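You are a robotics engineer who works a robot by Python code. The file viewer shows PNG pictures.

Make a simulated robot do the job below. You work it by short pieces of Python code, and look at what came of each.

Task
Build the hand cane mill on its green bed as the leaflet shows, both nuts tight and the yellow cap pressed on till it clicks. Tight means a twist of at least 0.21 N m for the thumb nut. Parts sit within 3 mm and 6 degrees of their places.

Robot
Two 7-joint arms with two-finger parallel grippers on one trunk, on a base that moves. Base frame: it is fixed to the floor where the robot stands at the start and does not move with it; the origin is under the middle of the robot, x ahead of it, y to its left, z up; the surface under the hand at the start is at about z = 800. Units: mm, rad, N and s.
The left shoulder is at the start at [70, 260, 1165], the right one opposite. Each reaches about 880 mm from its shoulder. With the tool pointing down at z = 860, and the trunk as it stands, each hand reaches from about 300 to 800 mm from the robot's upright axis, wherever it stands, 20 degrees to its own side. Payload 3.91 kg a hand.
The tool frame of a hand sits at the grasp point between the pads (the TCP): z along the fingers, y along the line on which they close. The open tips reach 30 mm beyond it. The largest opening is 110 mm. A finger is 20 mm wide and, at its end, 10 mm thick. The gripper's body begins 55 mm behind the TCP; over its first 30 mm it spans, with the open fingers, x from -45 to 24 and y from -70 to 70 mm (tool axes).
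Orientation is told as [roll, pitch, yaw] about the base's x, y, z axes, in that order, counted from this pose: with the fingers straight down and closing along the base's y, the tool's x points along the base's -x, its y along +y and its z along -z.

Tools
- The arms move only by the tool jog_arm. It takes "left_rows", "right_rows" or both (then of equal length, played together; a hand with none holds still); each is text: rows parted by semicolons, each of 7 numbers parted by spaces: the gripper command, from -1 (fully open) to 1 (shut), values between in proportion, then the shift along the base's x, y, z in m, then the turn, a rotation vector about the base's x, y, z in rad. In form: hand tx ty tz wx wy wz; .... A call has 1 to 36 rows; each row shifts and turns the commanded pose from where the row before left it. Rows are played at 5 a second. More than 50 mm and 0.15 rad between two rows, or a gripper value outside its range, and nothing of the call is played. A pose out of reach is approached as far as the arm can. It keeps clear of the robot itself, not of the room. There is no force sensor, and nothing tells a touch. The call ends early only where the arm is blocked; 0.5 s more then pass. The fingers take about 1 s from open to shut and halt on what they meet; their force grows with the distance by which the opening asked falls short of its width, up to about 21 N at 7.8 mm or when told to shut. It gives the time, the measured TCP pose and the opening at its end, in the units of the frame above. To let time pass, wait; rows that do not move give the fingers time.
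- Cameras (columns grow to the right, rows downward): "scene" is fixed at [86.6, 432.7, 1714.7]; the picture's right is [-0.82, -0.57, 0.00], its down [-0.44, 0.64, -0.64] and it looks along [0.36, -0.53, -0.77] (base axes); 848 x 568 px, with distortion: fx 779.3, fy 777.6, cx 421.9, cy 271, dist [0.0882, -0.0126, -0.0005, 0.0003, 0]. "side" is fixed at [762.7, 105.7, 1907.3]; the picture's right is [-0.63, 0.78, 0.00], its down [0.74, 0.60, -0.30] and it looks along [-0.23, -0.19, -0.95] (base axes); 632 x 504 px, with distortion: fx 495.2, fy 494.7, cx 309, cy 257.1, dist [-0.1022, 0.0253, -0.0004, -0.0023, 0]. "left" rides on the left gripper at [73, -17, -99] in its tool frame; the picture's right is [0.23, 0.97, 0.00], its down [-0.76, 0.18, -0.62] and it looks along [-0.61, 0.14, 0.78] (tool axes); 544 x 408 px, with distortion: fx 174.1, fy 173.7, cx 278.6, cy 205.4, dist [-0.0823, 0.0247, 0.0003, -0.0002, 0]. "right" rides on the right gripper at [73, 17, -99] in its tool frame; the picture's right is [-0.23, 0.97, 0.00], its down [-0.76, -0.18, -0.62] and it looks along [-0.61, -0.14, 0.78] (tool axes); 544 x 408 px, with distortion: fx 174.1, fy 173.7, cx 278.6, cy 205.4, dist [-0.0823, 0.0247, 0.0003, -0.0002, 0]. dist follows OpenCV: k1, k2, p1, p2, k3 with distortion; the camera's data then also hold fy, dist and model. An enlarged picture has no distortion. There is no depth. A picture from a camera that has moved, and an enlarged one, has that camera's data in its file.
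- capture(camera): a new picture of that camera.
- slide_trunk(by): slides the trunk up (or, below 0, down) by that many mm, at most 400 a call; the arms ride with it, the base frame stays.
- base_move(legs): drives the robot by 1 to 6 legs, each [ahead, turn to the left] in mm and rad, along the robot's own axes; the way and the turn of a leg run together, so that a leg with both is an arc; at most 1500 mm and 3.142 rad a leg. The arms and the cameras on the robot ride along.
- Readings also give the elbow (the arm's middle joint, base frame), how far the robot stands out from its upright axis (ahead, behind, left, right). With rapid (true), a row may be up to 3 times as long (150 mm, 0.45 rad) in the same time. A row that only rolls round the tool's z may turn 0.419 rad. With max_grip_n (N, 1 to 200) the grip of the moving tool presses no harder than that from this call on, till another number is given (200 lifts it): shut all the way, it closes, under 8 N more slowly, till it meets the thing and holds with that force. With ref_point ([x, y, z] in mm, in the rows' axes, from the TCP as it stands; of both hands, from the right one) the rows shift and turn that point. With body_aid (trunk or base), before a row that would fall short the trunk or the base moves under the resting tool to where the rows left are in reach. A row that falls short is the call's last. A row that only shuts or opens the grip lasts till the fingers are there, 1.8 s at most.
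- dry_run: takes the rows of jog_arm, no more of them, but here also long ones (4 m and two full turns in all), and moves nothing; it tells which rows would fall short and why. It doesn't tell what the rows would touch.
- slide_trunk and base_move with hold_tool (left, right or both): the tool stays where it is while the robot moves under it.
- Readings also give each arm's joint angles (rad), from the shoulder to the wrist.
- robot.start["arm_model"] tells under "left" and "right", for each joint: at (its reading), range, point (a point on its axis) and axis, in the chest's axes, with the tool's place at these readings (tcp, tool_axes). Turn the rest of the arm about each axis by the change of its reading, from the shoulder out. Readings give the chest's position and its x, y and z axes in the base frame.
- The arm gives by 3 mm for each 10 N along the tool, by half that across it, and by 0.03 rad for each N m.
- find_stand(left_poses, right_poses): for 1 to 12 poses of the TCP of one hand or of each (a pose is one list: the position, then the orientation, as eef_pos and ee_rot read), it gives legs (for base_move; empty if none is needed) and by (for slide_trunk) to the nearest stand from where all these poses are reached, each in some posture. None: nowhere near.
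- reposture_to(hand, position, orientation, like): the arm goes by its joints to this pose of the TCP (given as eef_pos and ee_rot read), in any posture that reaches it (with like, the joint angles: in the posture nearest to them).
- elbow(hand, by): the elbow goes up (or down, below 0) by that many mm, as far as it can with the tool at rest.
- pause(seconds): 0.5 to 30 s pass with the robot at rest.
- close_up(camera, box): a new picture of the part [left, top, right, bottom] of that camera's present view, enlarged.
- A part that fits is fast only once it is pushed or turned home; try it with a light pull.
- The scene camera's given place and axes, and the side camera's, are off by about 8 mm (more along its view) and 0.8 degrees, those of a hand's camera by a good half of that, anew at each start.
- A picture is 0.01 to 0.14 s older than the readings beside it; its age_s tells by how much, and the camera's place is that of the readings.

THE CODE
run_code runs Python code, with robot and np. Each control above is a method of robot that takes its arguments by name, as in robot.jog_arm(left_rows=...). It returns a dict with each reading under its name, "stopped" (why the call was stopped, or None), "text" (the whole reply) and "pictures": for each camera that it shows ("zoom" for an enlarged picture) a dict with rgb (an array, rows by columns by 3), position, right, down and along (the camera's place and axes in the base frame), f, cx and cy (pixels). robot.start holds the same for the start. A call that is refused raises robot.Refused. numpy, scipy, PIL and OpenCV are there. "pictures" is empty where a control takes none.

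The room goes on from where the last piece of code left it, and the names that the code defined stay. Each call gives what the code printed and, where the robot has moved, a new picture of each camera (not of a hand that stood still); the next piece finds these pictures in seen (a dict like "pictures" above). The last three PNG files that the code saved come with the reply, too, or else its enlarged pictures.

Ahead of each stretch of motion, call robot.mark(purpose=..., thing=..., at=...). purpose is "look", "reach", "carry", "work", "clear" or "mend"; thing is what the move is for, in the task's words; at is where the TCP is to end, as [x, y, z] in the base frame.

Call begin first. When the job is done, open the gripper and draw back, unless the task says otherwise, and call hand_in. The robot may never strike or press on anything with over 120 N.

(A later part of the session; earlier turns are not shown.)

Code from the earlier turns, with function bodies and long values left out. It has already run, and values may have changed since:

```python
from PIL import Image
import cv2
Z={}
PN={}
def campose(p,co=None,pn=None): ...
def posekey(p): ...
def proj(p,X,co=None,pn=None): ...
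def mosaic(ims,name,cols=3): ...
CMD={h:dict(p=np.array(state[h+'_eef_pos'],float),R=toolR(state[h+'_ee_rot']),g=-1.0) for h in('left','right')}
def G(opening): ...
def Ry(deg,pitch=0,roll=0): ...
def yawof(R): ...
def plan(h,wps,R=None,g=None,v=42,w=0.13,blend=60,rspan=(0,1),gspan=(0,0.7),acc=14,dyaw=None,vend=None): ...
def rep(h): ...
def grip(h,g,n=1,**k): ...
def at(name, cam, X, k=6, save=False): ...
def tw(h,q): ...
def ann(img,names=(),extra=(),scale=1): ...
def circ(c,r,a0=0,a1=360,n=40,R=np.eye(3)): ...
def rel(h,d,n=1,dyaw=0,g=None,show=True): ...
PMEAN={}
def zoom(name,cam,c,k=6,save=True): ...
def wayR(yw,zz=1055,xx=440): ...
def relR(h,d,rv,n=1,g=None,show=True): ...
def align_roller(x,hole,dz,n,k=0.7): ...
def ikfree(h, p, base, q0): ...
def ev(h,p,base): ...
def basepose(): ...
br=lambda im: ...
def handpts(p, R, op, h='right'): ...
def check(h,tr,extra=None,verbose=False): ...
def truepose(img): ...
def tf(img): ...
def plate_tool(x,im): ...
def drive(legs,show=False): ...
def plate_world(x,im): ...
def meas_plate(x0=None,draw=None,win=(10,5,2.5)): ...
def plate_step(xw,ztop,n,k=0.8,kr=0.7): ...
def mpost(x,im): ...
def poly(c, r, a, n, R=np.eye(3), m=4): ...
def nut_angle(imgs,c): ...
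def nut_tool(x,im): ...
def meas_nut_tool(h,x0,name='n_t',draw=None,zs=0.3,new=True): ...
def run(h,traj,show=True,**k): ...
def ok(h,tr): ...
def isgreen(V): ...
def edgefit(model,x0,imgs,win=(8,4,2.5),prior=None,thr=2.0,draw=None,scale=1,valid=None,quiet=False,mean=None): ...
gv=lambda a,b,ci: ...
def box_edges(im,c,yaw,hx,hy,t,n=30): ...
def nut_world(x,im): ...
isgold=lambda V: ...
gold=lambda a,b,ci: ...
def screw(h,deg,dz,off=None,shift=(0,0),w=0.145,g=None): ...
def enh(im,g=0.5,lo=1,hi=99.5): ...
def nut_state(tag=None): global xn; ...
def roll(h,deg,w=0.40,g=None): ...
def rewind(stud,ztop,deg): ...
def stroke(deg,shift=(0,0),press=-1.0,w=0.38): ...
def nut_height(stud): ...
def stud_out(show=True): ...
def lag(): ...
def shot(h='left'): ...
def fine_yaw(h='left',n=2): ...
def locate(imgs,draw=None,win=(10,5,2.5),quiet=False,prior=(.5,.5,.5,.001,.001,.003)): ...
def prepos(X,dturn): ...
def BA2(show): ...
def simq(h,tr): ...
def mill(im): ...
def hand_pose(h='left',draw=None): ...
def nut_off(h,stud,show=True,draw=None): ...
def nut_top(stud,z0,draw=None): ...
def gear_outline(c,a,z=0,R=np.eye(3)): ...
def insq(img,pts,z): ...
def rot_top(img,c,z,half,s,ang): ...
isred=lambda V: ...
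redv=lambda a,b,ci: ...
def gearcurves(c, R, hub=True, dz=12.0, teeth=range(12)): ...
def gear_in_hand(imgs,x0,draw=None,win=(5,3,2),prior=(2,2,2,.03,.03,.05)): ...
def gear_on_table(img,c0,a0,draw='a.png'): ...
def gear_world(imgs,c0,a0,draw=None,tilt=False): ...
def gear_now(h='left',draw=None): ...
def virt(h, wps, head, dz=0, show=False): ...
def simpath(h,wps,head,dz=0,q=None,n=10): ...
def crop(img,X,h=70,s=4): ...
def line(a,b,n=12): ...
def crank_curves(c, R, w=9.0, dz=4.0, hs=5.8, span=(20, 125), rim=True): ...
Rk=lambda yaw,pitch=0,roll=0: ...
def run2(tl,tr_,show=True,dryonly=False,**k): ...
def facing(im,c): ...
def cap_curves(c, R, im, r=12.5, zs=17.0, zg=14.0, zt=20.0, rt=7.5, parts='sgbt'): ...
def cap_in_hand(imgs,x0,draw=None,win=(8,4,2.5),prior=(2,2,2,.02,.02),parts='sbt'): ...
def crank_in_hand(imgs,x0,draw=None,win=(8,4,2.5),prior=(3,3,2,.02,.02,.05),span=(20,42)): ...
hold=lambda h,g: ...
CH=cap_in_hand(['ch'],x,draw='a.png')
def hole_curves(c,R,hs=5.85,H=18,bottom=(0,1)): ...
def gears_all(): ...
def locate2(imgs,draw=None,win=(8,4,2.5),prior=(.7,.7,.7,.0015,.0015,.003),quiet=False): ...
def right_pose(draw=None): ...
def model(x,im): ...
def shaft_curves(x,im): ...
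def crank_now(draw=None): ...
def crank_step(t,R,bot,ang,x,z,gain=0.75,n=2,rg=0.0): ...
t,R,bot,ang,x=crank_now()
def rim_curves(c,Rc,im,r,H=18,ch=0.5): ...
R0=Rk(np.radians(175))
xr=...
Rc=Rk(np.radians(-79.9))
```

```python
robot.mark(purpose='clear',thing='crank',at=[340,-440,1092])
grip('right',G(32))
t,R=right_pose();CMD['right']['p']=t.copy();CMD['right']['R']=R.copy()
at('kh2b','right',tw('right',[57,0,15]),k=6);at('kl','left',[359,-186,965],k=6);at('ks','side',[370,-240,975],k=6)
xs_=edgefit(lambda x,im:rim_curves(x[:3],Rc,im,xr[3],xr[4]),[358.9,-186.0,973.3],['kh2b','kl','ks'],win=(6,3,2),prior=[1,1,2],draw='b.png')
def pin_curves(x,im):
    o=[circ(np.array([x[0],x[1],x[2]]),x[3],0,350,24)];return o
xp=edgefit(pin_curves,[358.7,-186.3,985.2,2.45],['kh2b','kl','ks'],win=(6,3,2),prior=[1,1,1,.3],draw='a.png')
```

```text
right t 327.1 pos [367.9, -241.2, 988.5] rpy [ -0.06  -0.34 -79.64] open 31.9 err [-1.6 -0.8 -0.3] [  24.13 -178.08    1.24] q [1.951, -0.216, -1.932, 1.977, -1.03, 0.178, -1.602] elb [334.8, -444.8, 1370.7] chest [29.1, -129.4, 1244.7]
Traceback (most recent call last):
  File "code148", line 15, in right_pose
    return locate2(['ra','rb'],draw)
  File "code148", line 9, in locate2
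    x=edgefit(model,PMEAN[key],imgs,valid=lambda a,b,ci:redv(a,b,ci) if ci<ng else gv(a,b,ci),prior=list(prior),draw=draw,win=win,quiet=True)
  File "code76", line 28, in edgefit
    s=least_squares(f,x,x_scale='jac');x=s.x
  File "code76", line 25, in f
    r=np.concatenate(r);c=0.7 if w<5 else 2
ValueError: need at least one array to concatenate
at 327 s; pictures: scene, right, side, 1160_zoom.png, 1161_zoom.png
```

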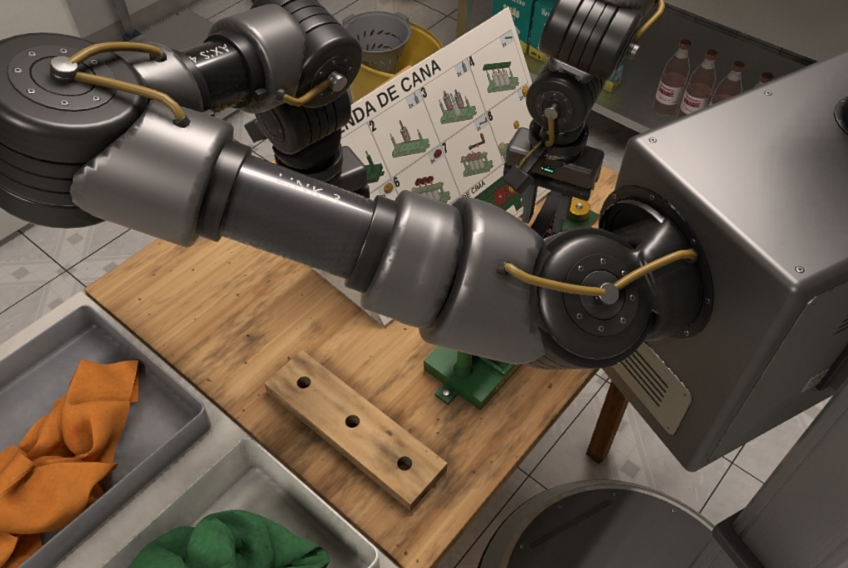

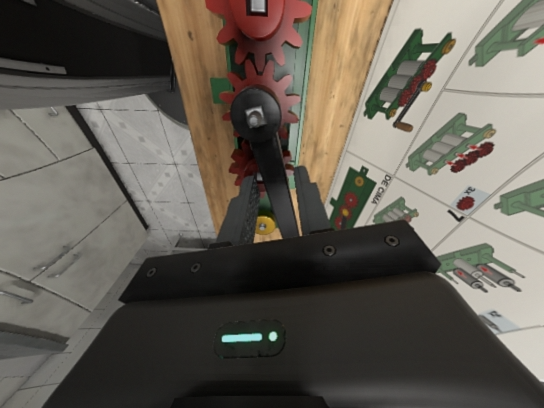

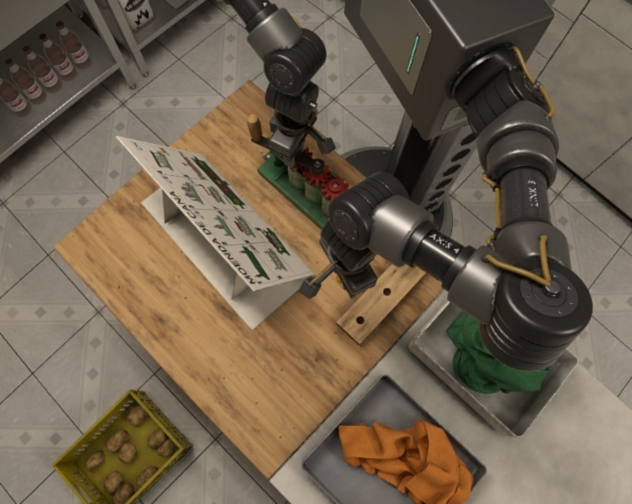

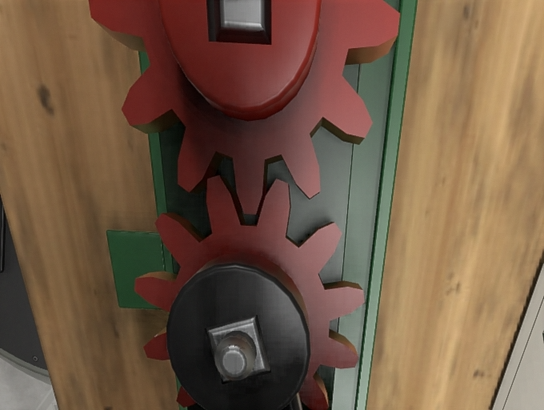

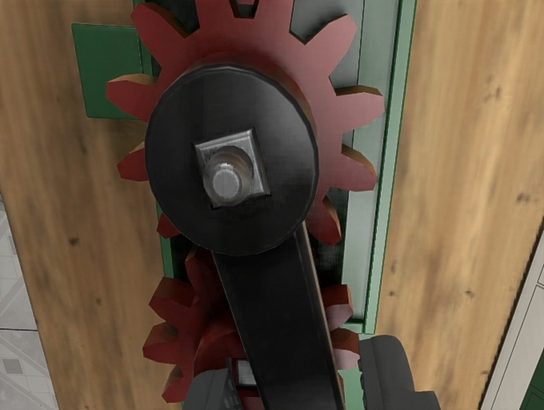

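```python
R0=np.diag([-1.,1,-1])
rep('right');rep('left')
import types
used=set()
for n,f in list(globals().items()):
    if isinstance(f,types.FunctionType):
        def names(c):
            s=set(c.co_names)
            for k in c.co_consts:
                if isinstance(k,types.CodeType): s|=names(k)
            return s
        for g_ in names(f.__code__):
            if g_ in globals() and not isinstance(globals()[g_],(types.FunctionType,types.ModuleType,type)): used.add(g_)
print(sorted(used))
```

```text
right t 327.1 pos [367.9, -241.2, 988.5] rpy [ -0.06  -0.34 -79.64] open 31.9 err [-1.6 -0.8 -0.3] [0.06 0.3  0.28] q [1.951, -0.216, -1.932, 1.977, -1.03, 0.178, -1.602] elb [334.8, -444.8, 1370.7] chest [29.1, -129.4, 1244.7]
left t 327.1 pos [530.2, 13.5, 1051.2] rpy [ -0.06  -0.11 157.16] open 24.8 err [ 2.2  1.5 -0.8] [0.1  0.08 0.16] q [2.189, 0.935, -2.126, 2.349, -1.299, 0.223, -0.175] elb [519.6, 244.4, 1372.0] chest [29.1, -129.4, 1244.7]
['CAMS', 'CMD', 'CO', 'EXTRA', 'FLIP', 'GH', 'GW', 'HOLES', 'KH', 'LEVEL', 'LH', 'LO', 'LOG', 'LW', 'LX', 'LY', 'MD', 'MNT', 'NT', 'OBS', 'PMEAN', 'PN', 'PSIG', 'PT', 'R', 'R0', 'SEED', 'SH', 'SH0', 'SHS', 'SM', 'T', 'TG', 'TOB', 'TY', 'XBD', 'XPL', 'Z', 'hR', 'robot', 'rs', 'state', 't', 'x', 'xn']
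at 327 s; pictures: none, as the robot has not moved
```

```python
k_=posekey(Z['ra']);PN.pop(k_,None);PMEAN.pop(k_,None)
t,R=right_pose();CMD['right']['p']=t.copy();CMD['right']['R']=R.copy()
at('la','left',[360,-186,900],k=3);at('lb','left',[360,-186,955],k=5);locate2(['la','lb'])
at('kh2b','right',tw('right',[57,0,15]),k=6);at('kl','left',[359,-186,965],k=6);at('ks','side',[370,-240,975],k=6)
Rcr=Rk(np.radians(-79.9))
xs_=edgefit(lambda x,im:rim_curves(x[:3],Rcr,im,xr[3],xr[4]),[358.9,-186.0,973.3],['kh2b','kl','ks'],win=(6,3,2),prior=[1,1,2],draw='b.png')
def pin_curves(x,im):
    o=[circ(np.array([x[0],x[1],x[2]]),x[3],0,350,24)];return o
xp=edgefit(pin_curves,[358.7,-186.3,985.2,2.45],['kh2b','kl','ks'],win=(6,3,2),prior=[1,1,1,.3])
mosaic([ann(i,[],list(circ(xp[:3],xp[3],0,330,12)),scale=1) for i in('kh2b','kl')],'a.png',2)
Image.fromarray(rot_top('kh2b',[358.8,-186.3,985.2],985.2,10,40,0)).save('c.png')
```

```text
located [ 368.29 -241.16  988.86] [ -0.08  -0.4  -79.69] corr [0.39 0.04 0.36] [-0.06  0.01 -0.05]
located [ 530.67   11.7  1052.2 ] [ -0.12  -0.07 157.33] corr [ 0.47 -1.8   1.  ] [ 0.04 -0.06  0.17]
fit [ 358.82 -186.32  973.95] n 148 med 0.43
fit [ 359.06 -186.08  986.27    2.17] n 60 med 0.48
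at 327 s; pictures: b.png, a.png, c.png
```

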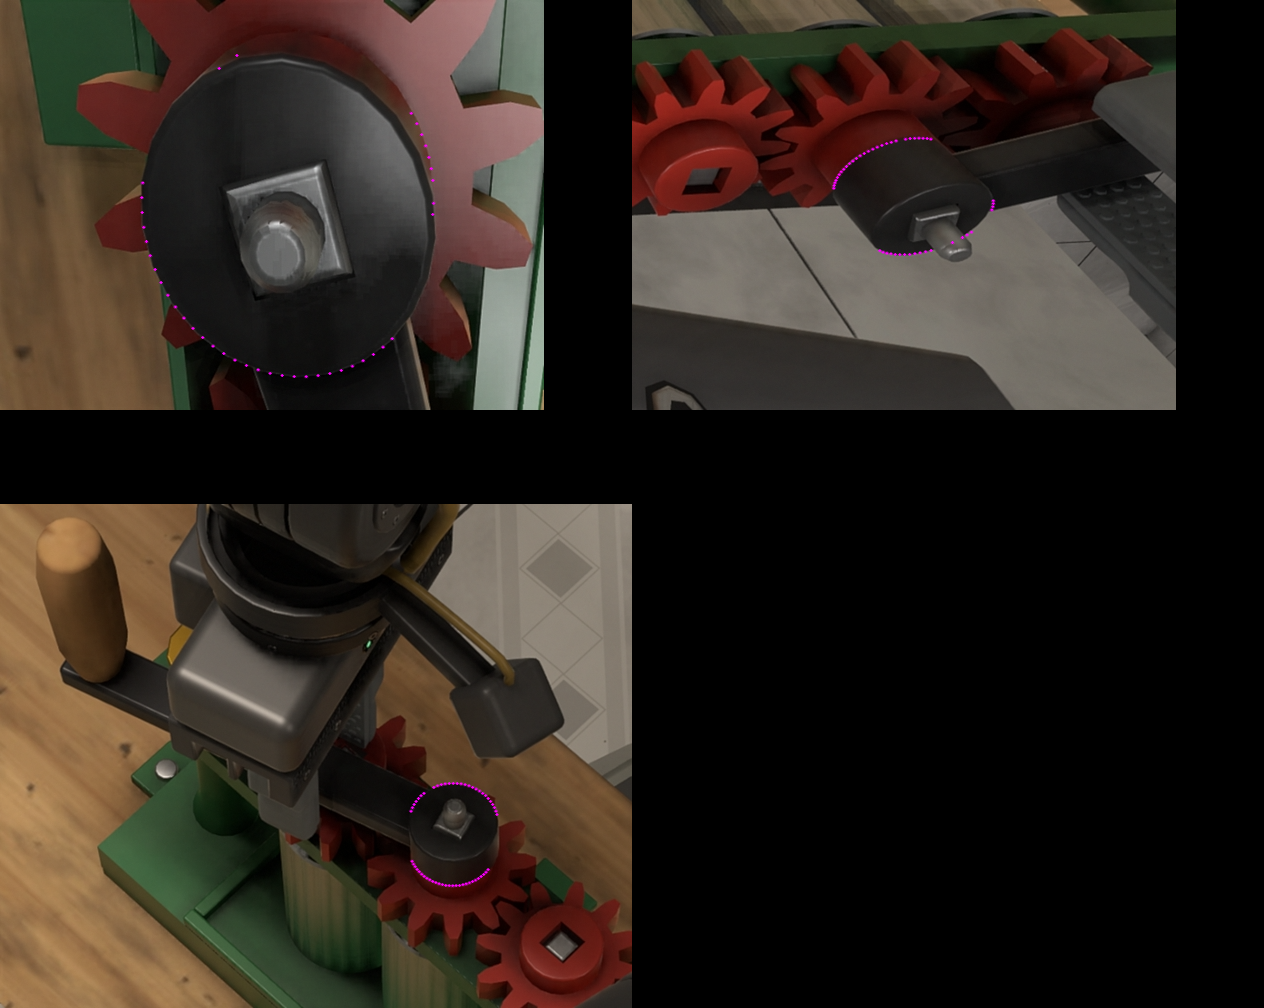

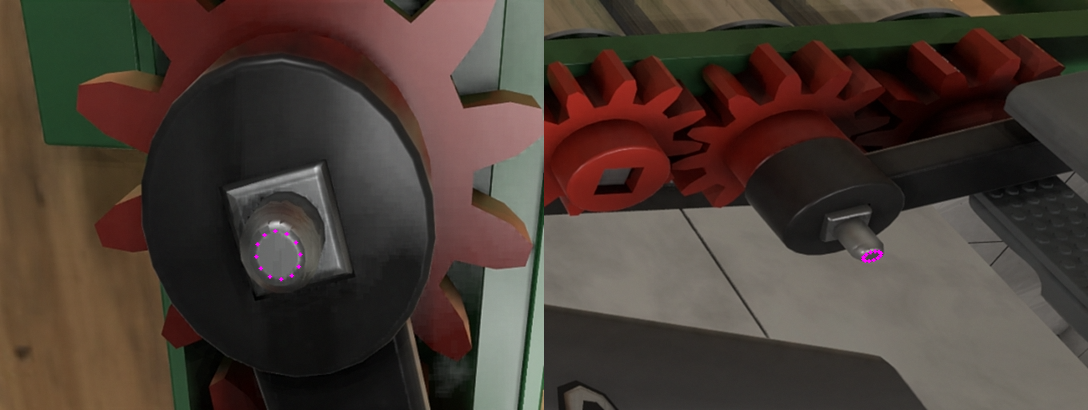

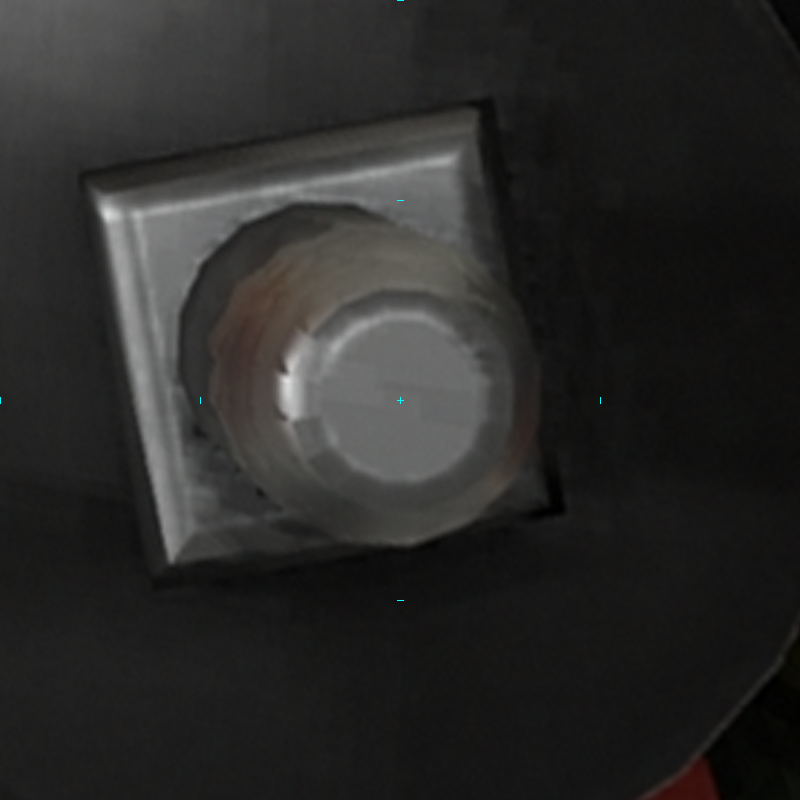

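```python
zoom('ch','left',[285,178],k=6,save=False);CH=cap_in_hand(['ch'],CH,draw='a.png')
pR=CMD['right']['p']
tr_=plan('right',[pR+[0,0,104],[335,-450,1092]],dyaw=-78,R=Ry(202),g=G(40),rspan=(0.3,1),gspan=(0.2,0.7),blend=25,v=38,w=0.12,acc=10)
check('right',tr_)
hp=np.array([384.5,-332,1041.]);print('handle clearance',min(np.linalg.norm(handpts(p,R_,55*(1-g),'right')-hp,axis=1).min() for g,p,R_ in tr_).round())
for g,p,R_ in tr_[:8]: print(p.round(),round(yawof(R_)[2]))
t,R=truepose('la');CMD['left']['p']=t.copy();CMD['left']['R']=R.copy()
PIN=np.array([358.85,-186.25,985.6]);Rt=Ry(168)
end=PIN+[0,0,10]-Rt@CH[:3];print(end)
tl=plan('left',[[475,-125,1050],end+[12,2,16],end],R=Rt,blend=[70,14],v=32,acc=9)
tl=hold('left',1.0)*9+tl
check('left',tl)
run2(tl,tr_,dryonly=True);print(simq('left',tl).round(2),simq('right',tr_).round(2),len(tl),len(tr_))
```

```text
cap bottom in hand [ 0.64  0.03 31.24] [ 0.1  -0.36]
hand-leaflet 151 arm axis-leaflet 225
handle clearance 22.0
[ 368. -241.  993.] -80
[ 368. -241. 1006.] -80
[ 368. -241. 1028.] -80
[ 368. -241. 1056.] -80
[ 368. -243. 1079.] -80
[ 366. -255. 1091.] -86
[ 363. -273. 1093.] -92
[ 360. -291. 1093.] -99
[ 358.22489651 -186.08885653 1026.83564115]
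hand-leaflet 91 arm axis-leaflet 163
22 every row is in reach
[ 2.02  0.13 -1.88  2.45 -1.07  0.1   0.94] [ 2.12  0.41 -1.89  2.22 -1.19  0.35 -0.61] 22 18
at 327 s; pictures: scene, side, a.png
```

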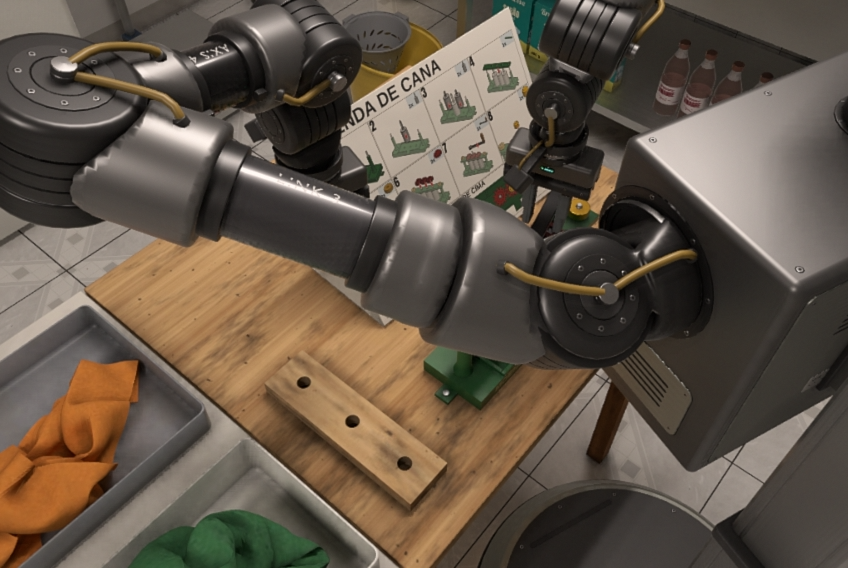

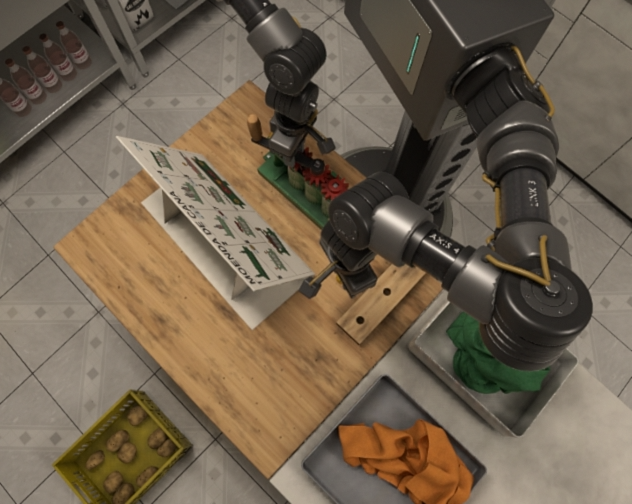

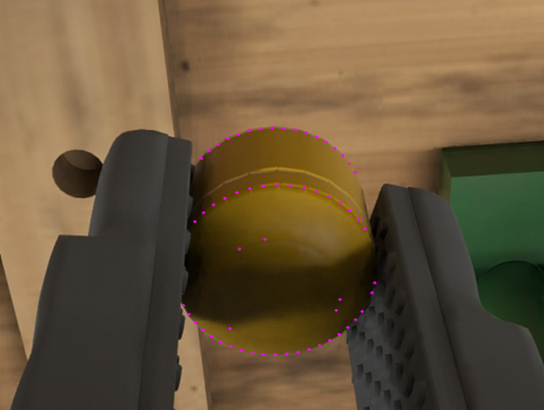

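```python
robot.mark(purpose='carry',thing='yellow cap (right hand draws back from the crank)',at=[358.2,-186.1,1006.5])
run2(tl,tr_)
def left_pose(draw=None):
    zoom('nb','left',[278,145],k=2.0,save=False);zoom('nc','left',[283,160],k=3.5,save=False)
    return locate2(['nb','nc'],draw)
t,R=left_pose('a.png')
at('ra','right',[359,-230,900],k=3);at('rb','right',[359,-186,965],k=5)
locate2(['ra','rb'],'b.png')
zoom('ch','left',[285,178],k=6,save=False);at('cr','right',[359,-186,995],k=6);at('cs','side',[359,-186,995],k=6)
x=cap_in_hand(['ch','cr'],CH,draw='c.png',parts='sb')
print('cap bottom',t+R@x[:3])
```

```text
22 every row is in reach
left t 331.8 pos [357.5, -185.5, 1026.8] rpy [  0.    -0.23 167.65] open 24.8 err [-0.7  0.6 -0. ] [ 0.05  0.22 -0.35] q [2.033, 0.133, -1.88, 2.457, -1.065, 0.115, 0.946] elb [520.9, -57.5, 1400.5] chest [28.9, -128.5, 1240.6]
right t 331.8 pos [334.7, -451.4, 1092.6] rpy [   0.11   -0.06 -157.74] open 39.7 err [-0.3 -1.4  0.6] [-0.13  0.01  0.26] q [2.143, 0.412, -1.904, 2.22, -1.183, 0.363, -0.62] elb [199.4, -642.8, 1428.9] chest [28.9, -128.5, 1240.6]
located [ 357.54 -186.16 1027.08] [  0.02  -0.21 167.66] corr [ 0.04 -0.66  0.28] [-0.03 -0.02  0.01]
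located [ 334.14 -452.26 1092.34] [   0.1    -0.16 -157.8 ] corr [-0.56 -0.86 -0.26] [-0.02  0.1  -0.06]
cap bottom in hand [ 1.32 -0.16 30.33] [-0.32 -0.14]
cap bottom [ 358.748145   -186.27285532  996.75110852]
at 332 s; pictures: scene, right, left, side, a.png, b.png, c.png
```

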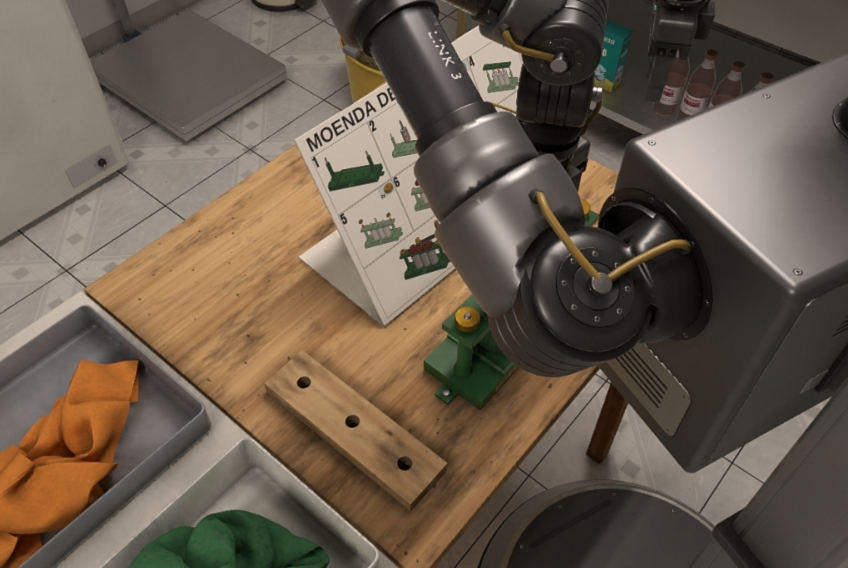

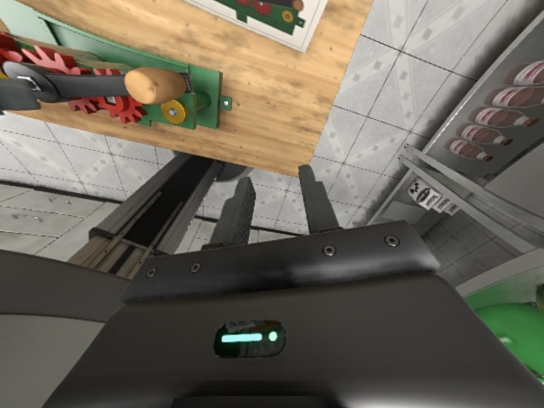

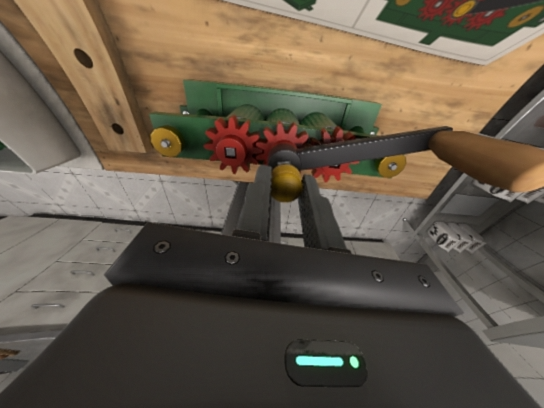

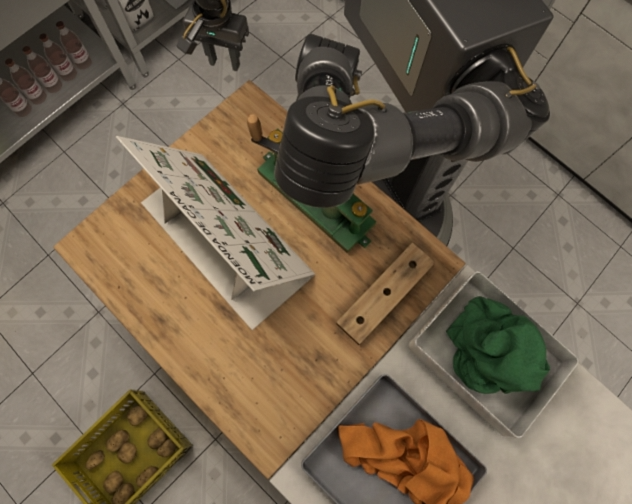

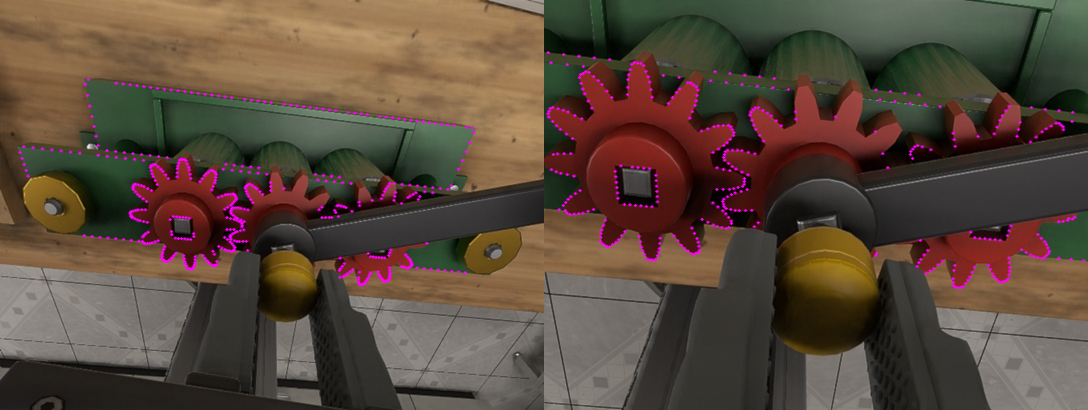

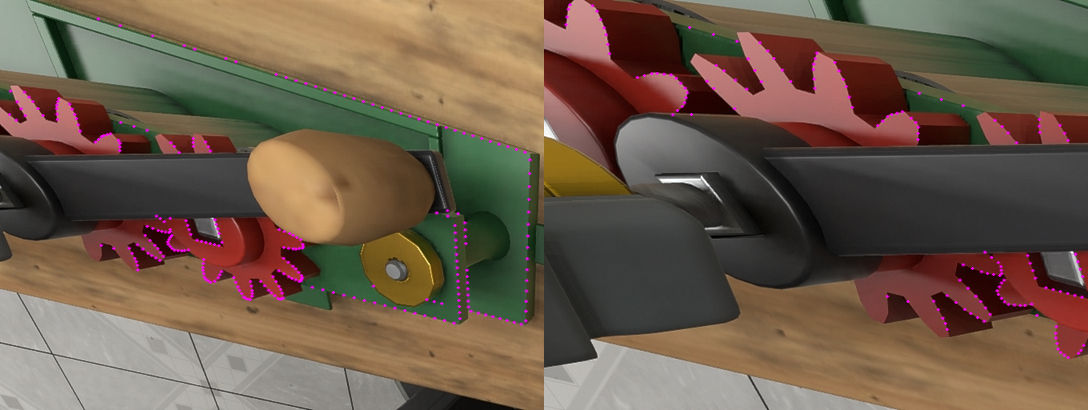

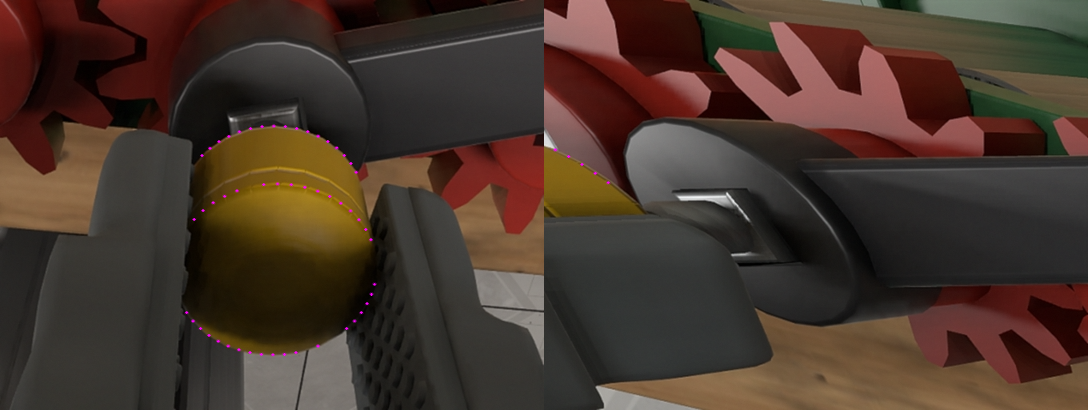

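```python
CH=np.array([1.0,-0.1,30.8,0,0])
def cap_now(draw=None,stereo=True):
    t,R=left_pose();zoom('ch','left',[285,175],k=6,save=False);at('cr','right',[359,-186,985],k=6)
    x=cap_in_hand(['ch'],CH,parts='sb',prior=(1,1,1.5,.02,.02),win=(8,4,2.5))
    if stereo: x=cap_in_hand(['ch','cr'],x,draw=draw,parts='sb',prior=(1,1,1.5,.02,.02),win=(5,3,2))
    b=t+R@x[:3];print('cap bottom',b.round(2),'by grip model',(t+R@CH[:3]).round(2));return t,R,b,x
b=t+R@CH[:3]
rel('left',[0.6*(PIN[0]-b[0]),0.6*(PIN[1]-b[1]),987.5-b[2]],n=3)
t,R,b,x=cap_now('a.png')
```

```text
left t 332.8 pos [357.7, -185.7, 1017.3] rpy [  0.    -0.23 167.65] open 24.8 err [-0.8  0.4 -0.8] [ 0.05  0.22 -0.35] q [2.009, 0.129, -1.895, 2.456, -1.07, 0.084, 0.941] elb [525.6, -58.1, 1394.3] chest [28.8, -128.4, 1240.6]
located [ 358.22 -185.   1017.56] [  0.01  -0.22 167.58] corr [0.52 0.7  0.26] [-0.01 -0.01 -0.07]
cap bottom in hand [ 1.36 -0.21 30.34] [0.01 0.08]
cap bottom in hand [ 1.22 -0.19 30.62] [0.07 0.08]
cap bottom [ 359.34 -185.06  986.93] by grip model [ 359.11 -185.1   986.75]
at 333 s; pictures: scene, left, side, a.png
```

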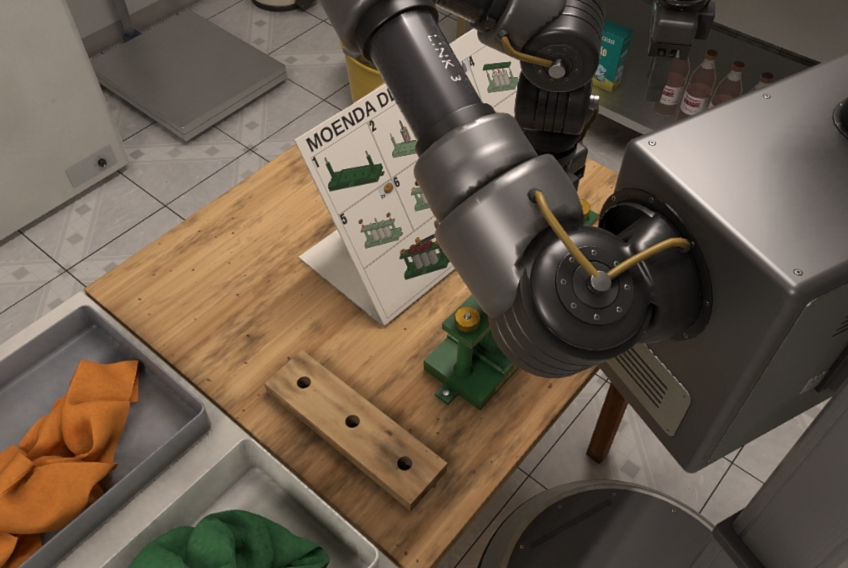

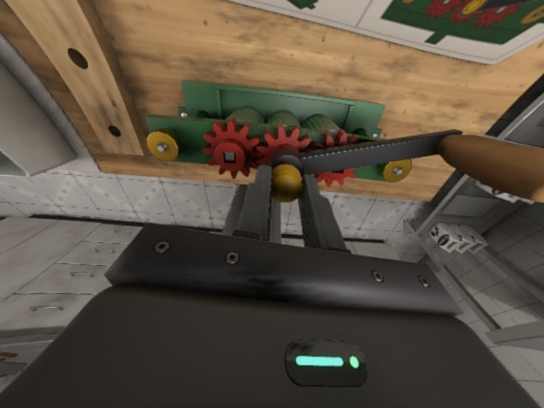

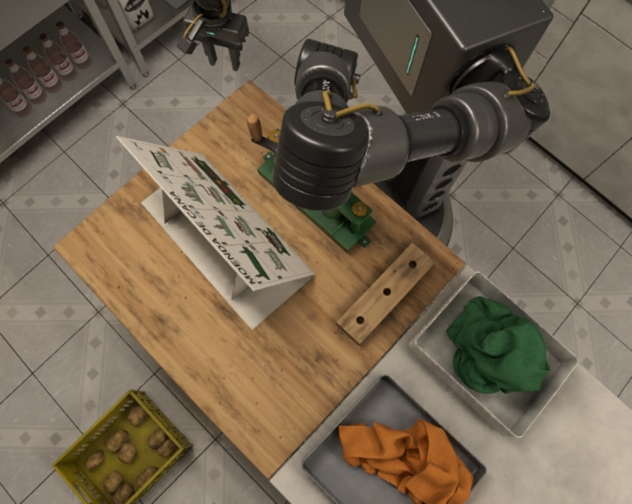

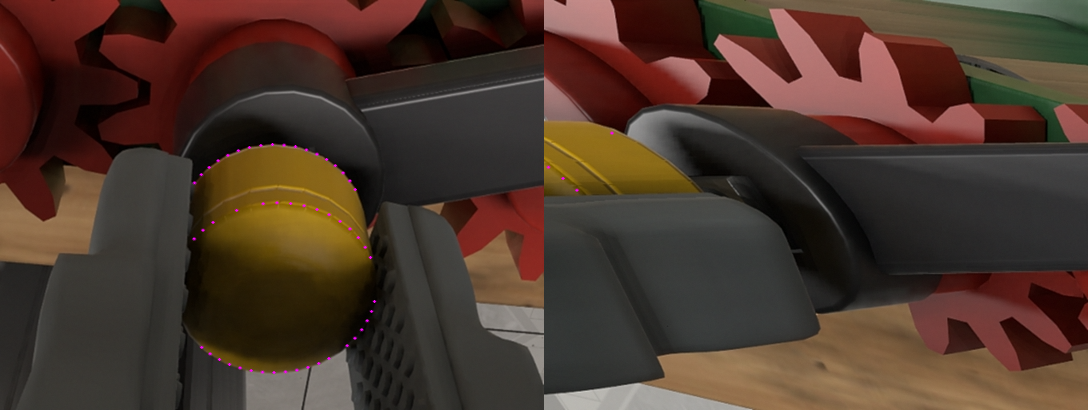

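```python
CH=np.array([1.15,-0.17,30.65,0,0]);b=t+R@CH[:3]
c=CMD['left'];p1=c['p']+[0.7*(PIN[0]-b[0]),0.75*(PIN[1]-b[1]),-0.6];p2=p1+[0,0,-1.2];p3=p2+[0,0,-1.4]
run('left',[(1.0,p,c['R']) for p in(p1,p2,p3)])
t,R,b,x=cap_now('a.png')
```

```text
left t 333.9 pos [357.6, -185.8, 1014.7] rpy [  0.    -0.17 167.65] open 24.8 err [-0.6  1.2 -0.2] [ 0.04  0.17 -0.35] q [2.002, 0.124, -1.899, 2.454, -1.072, 0.075, 0.941] elb [529.0, -60.6, 1389.5] chest [28.8, -128.6, 1240.6]
located [ 357.85 -185.89 1015.11] [ -0.    -0.15 167.58] corr [ 0.25 -0.09  0.41] [-0.01 -0.02 -0.07]
cap bottom in hand [ 1.35 -0.22 30.39] [0.15 0.21]
cap bottom in hand [ 1.17 -0.2  30.72] [0.28 0.14]
cap bottom [ 358.96 -185.93  984.39] by grip model [ 358.93 -185.96  984.46]
at 334 s; pictures: scene, side, a.png
```

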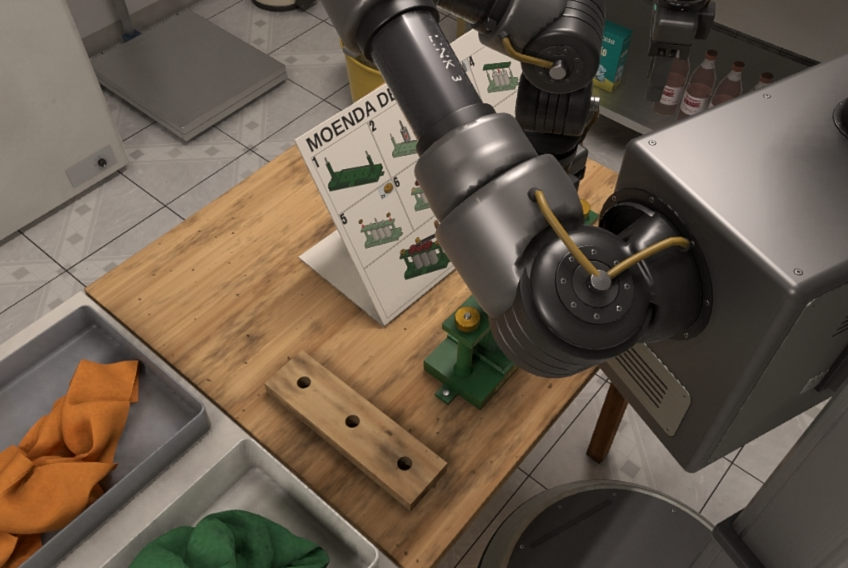

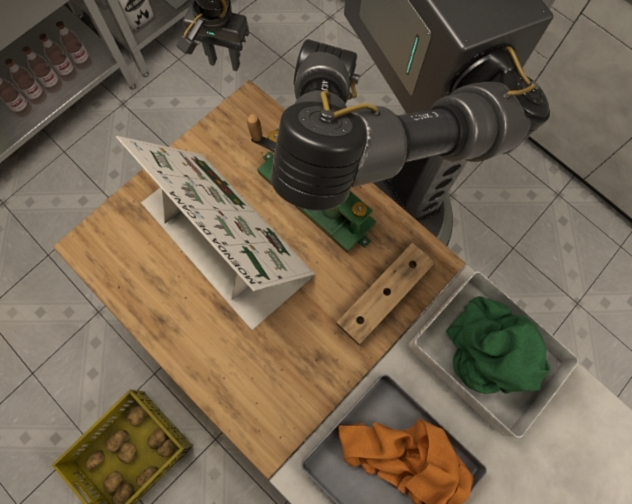

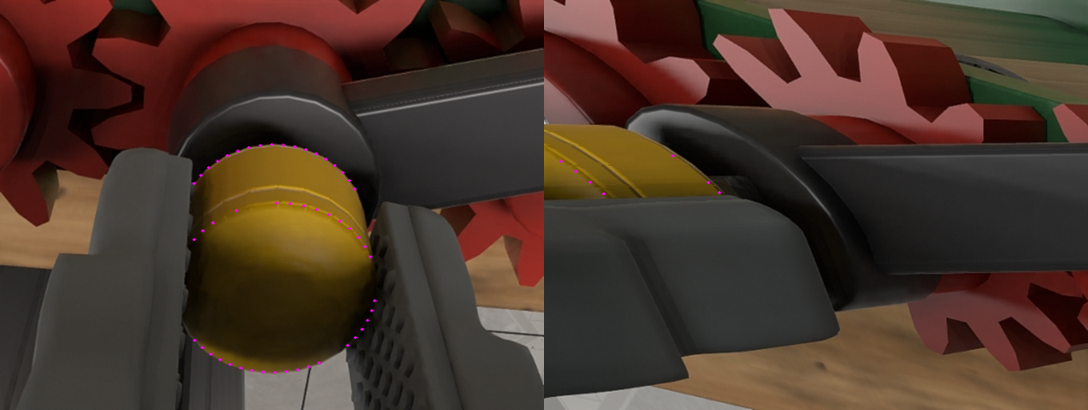

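```python
robot.mark(purpose='work',thing='yellow cap (press on till it clicks)',at=[357.7,-186.2,1005.5])
z0=CMD['left']['p'][2];tz0=t[2]
def lag(t): print('commanded',round(CMD['left']['p'][2]-z0,2),'moved',round(t[2]-tz0,2),'lag',round(t[2]-tz0-(CMD['left']['p'][2]-z0),2))
rel('left',[-0.05,-0.2,-5],n=3)
t,R,b,x=cap_now('a.png');lag(t)
if t[2]-tz0<-3.8:
    rel('left',[0.5*(PIN[0]-b[0]),0.5*(PIN[1]-b[1]),-5],n=3)
    t,R,b,x=cap_now('a.png');lag(t)
```

```text
left t 334.9 pos [357.6, -186.3, 1009.8] rpy [  0.    -0.17 167.65] open 24.8 err [-0.5  0.9 -0.1] [ 0.04  0.17 -0.35] q [1.988, 0.115, -1.908, 2.449, -1.075, 0.059, 0.941] elb [529.7, -66.9, 1386.1] chest [28.9, -128.5, 1240.6]
located [ 357.83 -186.59 1009.45] [ -0.02  -0.15 167.58] corr [ 0.23 -0.29 -0.35] [ 0.02 -0.03 -0.06]
cap bottom in hand [ 1.33 -0.25 30.4 ] [-0.02  0.12]
cap bottom in hand [ 0.91 -0.06 31.39] [0.09 0.26]
cap bottom [ 358.66 -186.69  978.06] by grip model [ 358.92 -186.64  978.8 ]
commanded -5.0 moved -5.66 lag -0.66
left t 335.5 pos [357.6, -185.7, 1008.7] rpy [  0.    -0.17 167.65] open 24.8 err [-0.6  1.3  3.8] [ 0.04  0.17 -0.35] q [1.983, 0.117, -1.909, 2.447, -1.077, 0.056, 0.937] elb [527.0, -68.1, 1382.7] chest [28.9, -129.0, 1241.1]
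located [ 357.88 -186.48 1008.59] [  0.04  -0.14 167.59] corr [ 0.28 -0.78 -0.11] [-0.05 -0.02 -0.06]
cap bottom in hand [ 1.3  -0.27 30.51] [0.29 0.24]
cap bottom in hand [ 1.03 -0.21 31.04] [0.53 0.09]
cap bottom [ 358.85 -186.5   977.54] by grip model [ 358.96 -186.57  977.94]
commanded -10.0 moved -6.52 lag 3.48
at 336 s; pictures: scene, left, side, a.png
```

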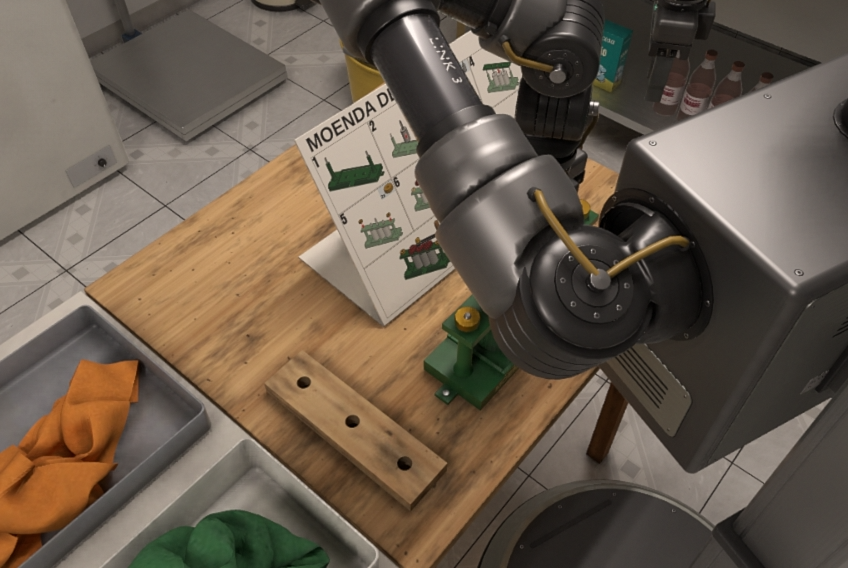

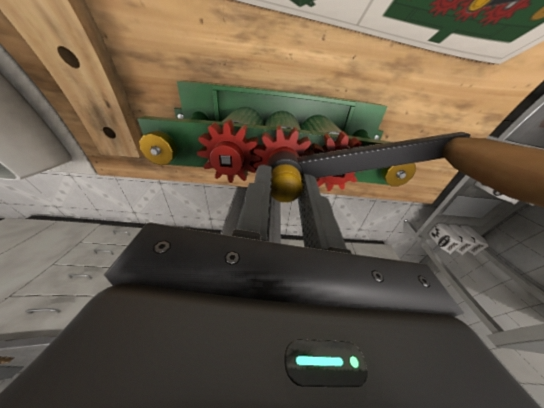

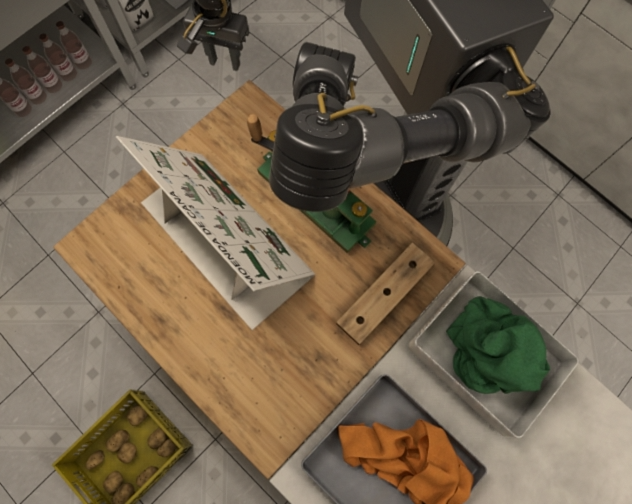

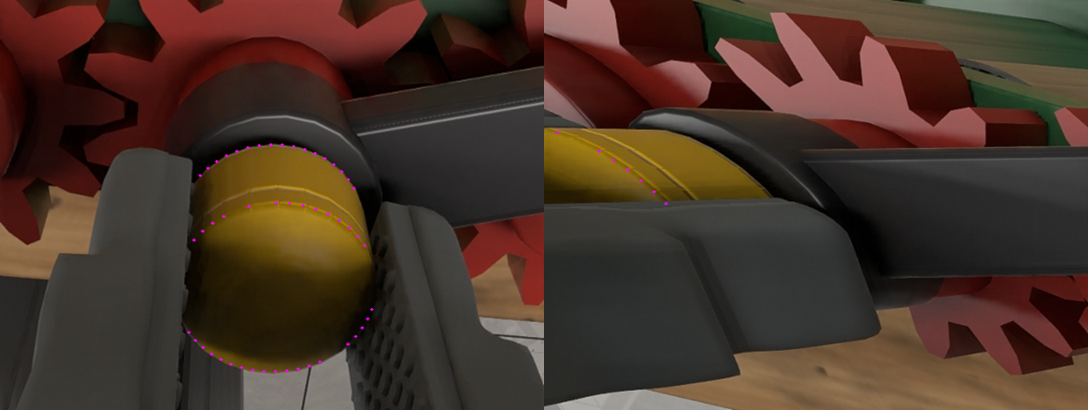

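```python
for k in range(2):
    rel('left',[0,0,-3],n=2)
    t,R,b,x=cap_now('a.png');lag(t)
    if (t+R@CH[:3])[2]<976.4: break
```

```text
left t 336.1 pos [357.8, -186.5, 1006.7] rpy [  0.06   0.   167.65] open 24.8 err [-0.4  0.5  4.8] [-0.06  0.01 -0.35] q [1.981, 0.117, -1.911, 2.447, -1.079, 0.052, 0.935] elb [530.3, -65.7, 1383.3] chest [28.7, -128.7, 1241.1]
located [ 358.12 -186.16 1007.66] [  0.    -0.02 167.57] corr [0.32 0.34 0.96] [ 0.06  0.01 -0.08]
cap bottom in hand [ 1.31 -0.28 30.49] [0.38 0.22]
cap bottom in hand [ 1.19 -0.27 30.71] [0.52 0.13]
cap bottom [ 359.32 -186.16  976.95] by grip model [ 359.26 -186.25  977.  ]
commanded -13.0 moved -7.46 lag 5.54
left t 336.9 pos [357.6, -186.7, 1006.2] rpy [ -0.23   0.46 167.88] open 25.2 err [-0.6  0.3  7.3] [ 0.13 -0.5  -0.12] q [1.981, 0.108, -1.911, 2.447, -1.084, 0.049, 0.948] elb [525.0, -67.2, 1386.0] chest [28.4, -128.5, 1241.0]
located [ 357.85 -186.52 1007.09] [ -0.21   0.48 167.78] corr [0.25 0.18 0.89] [-0.02 -0.02 -0.09]
cap bottom in hand [ 1.21 -0.23 29.94] [-0.06 -0.56]
cap bottom in hand [ 1.06 -0.18 30.27] [ 0.12 -0.51]
cap bottom [ 359.19 -186.5   976.83] by grip model [ 359.28 -186.54  976.45]
commanded -16.0 moved -8.02 lag 7.98
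at 337 s; pictures: scene, side, a.png
```

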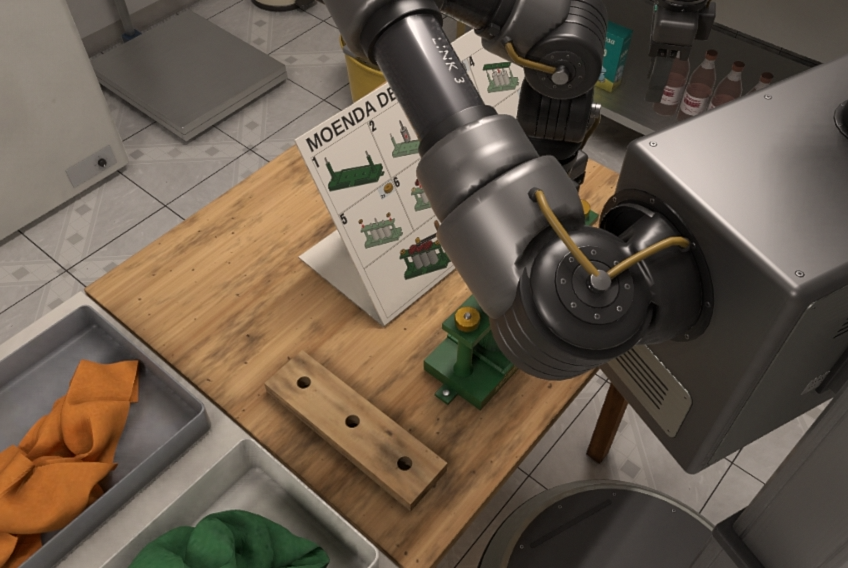

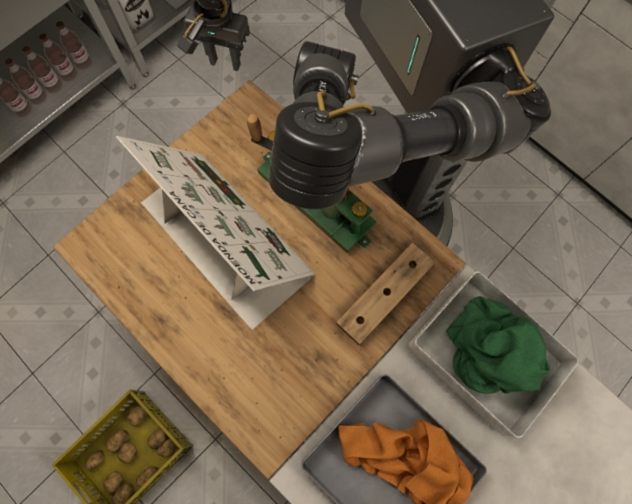

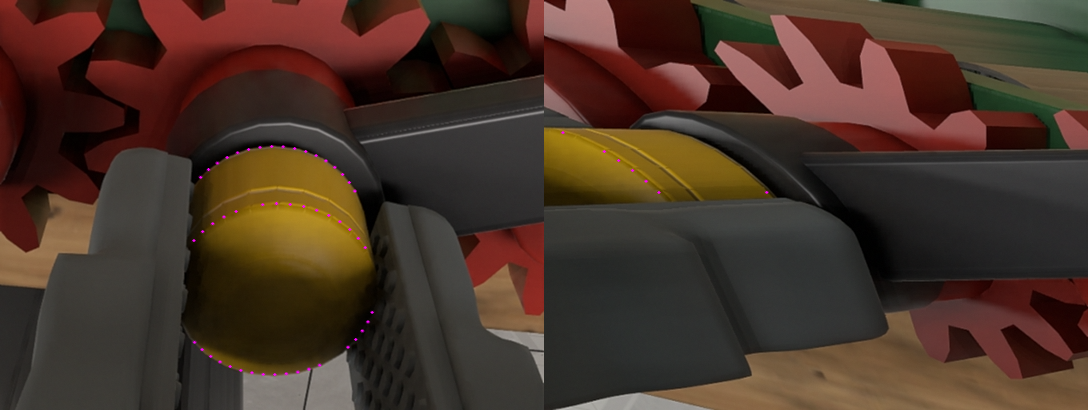

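```python
def sq_pts(z,h=4.9): return list(np.concatenate(poly(np.array([358.82,-186.3,z]),h,np.radians(10),4,m=7)))
out=[]
for i in('rb','kl','s5','s1'):
    for z in(975.3,976.5):
        u,v=proj(i,[358.8,-186.3,977]);s=5;h=45
        I=cv2.warpAffine(Z[i]['rgb'],np.array([[s,0,s*(h-u)],[0,s,s*(h-v)]]),(2*h*s,2*h*s),flags=cv2.INTER_CUBIC);I=enh(I).copy()
        for P in sq_pts(z)+list(circ(np.array([358.82,-186.3,z+10]),2.6,0,330,12)):
            q=(proj(i,P)-[u,v]+h)*s;cv2.circle(I,(int(q[0]),int(q[1])),2,(255,0,255),-1)
        out.append(I)
mosaic(out[0::2]+out[1::2],'a.png',4)
```

```text
at 337 s; pictures: a.png
```

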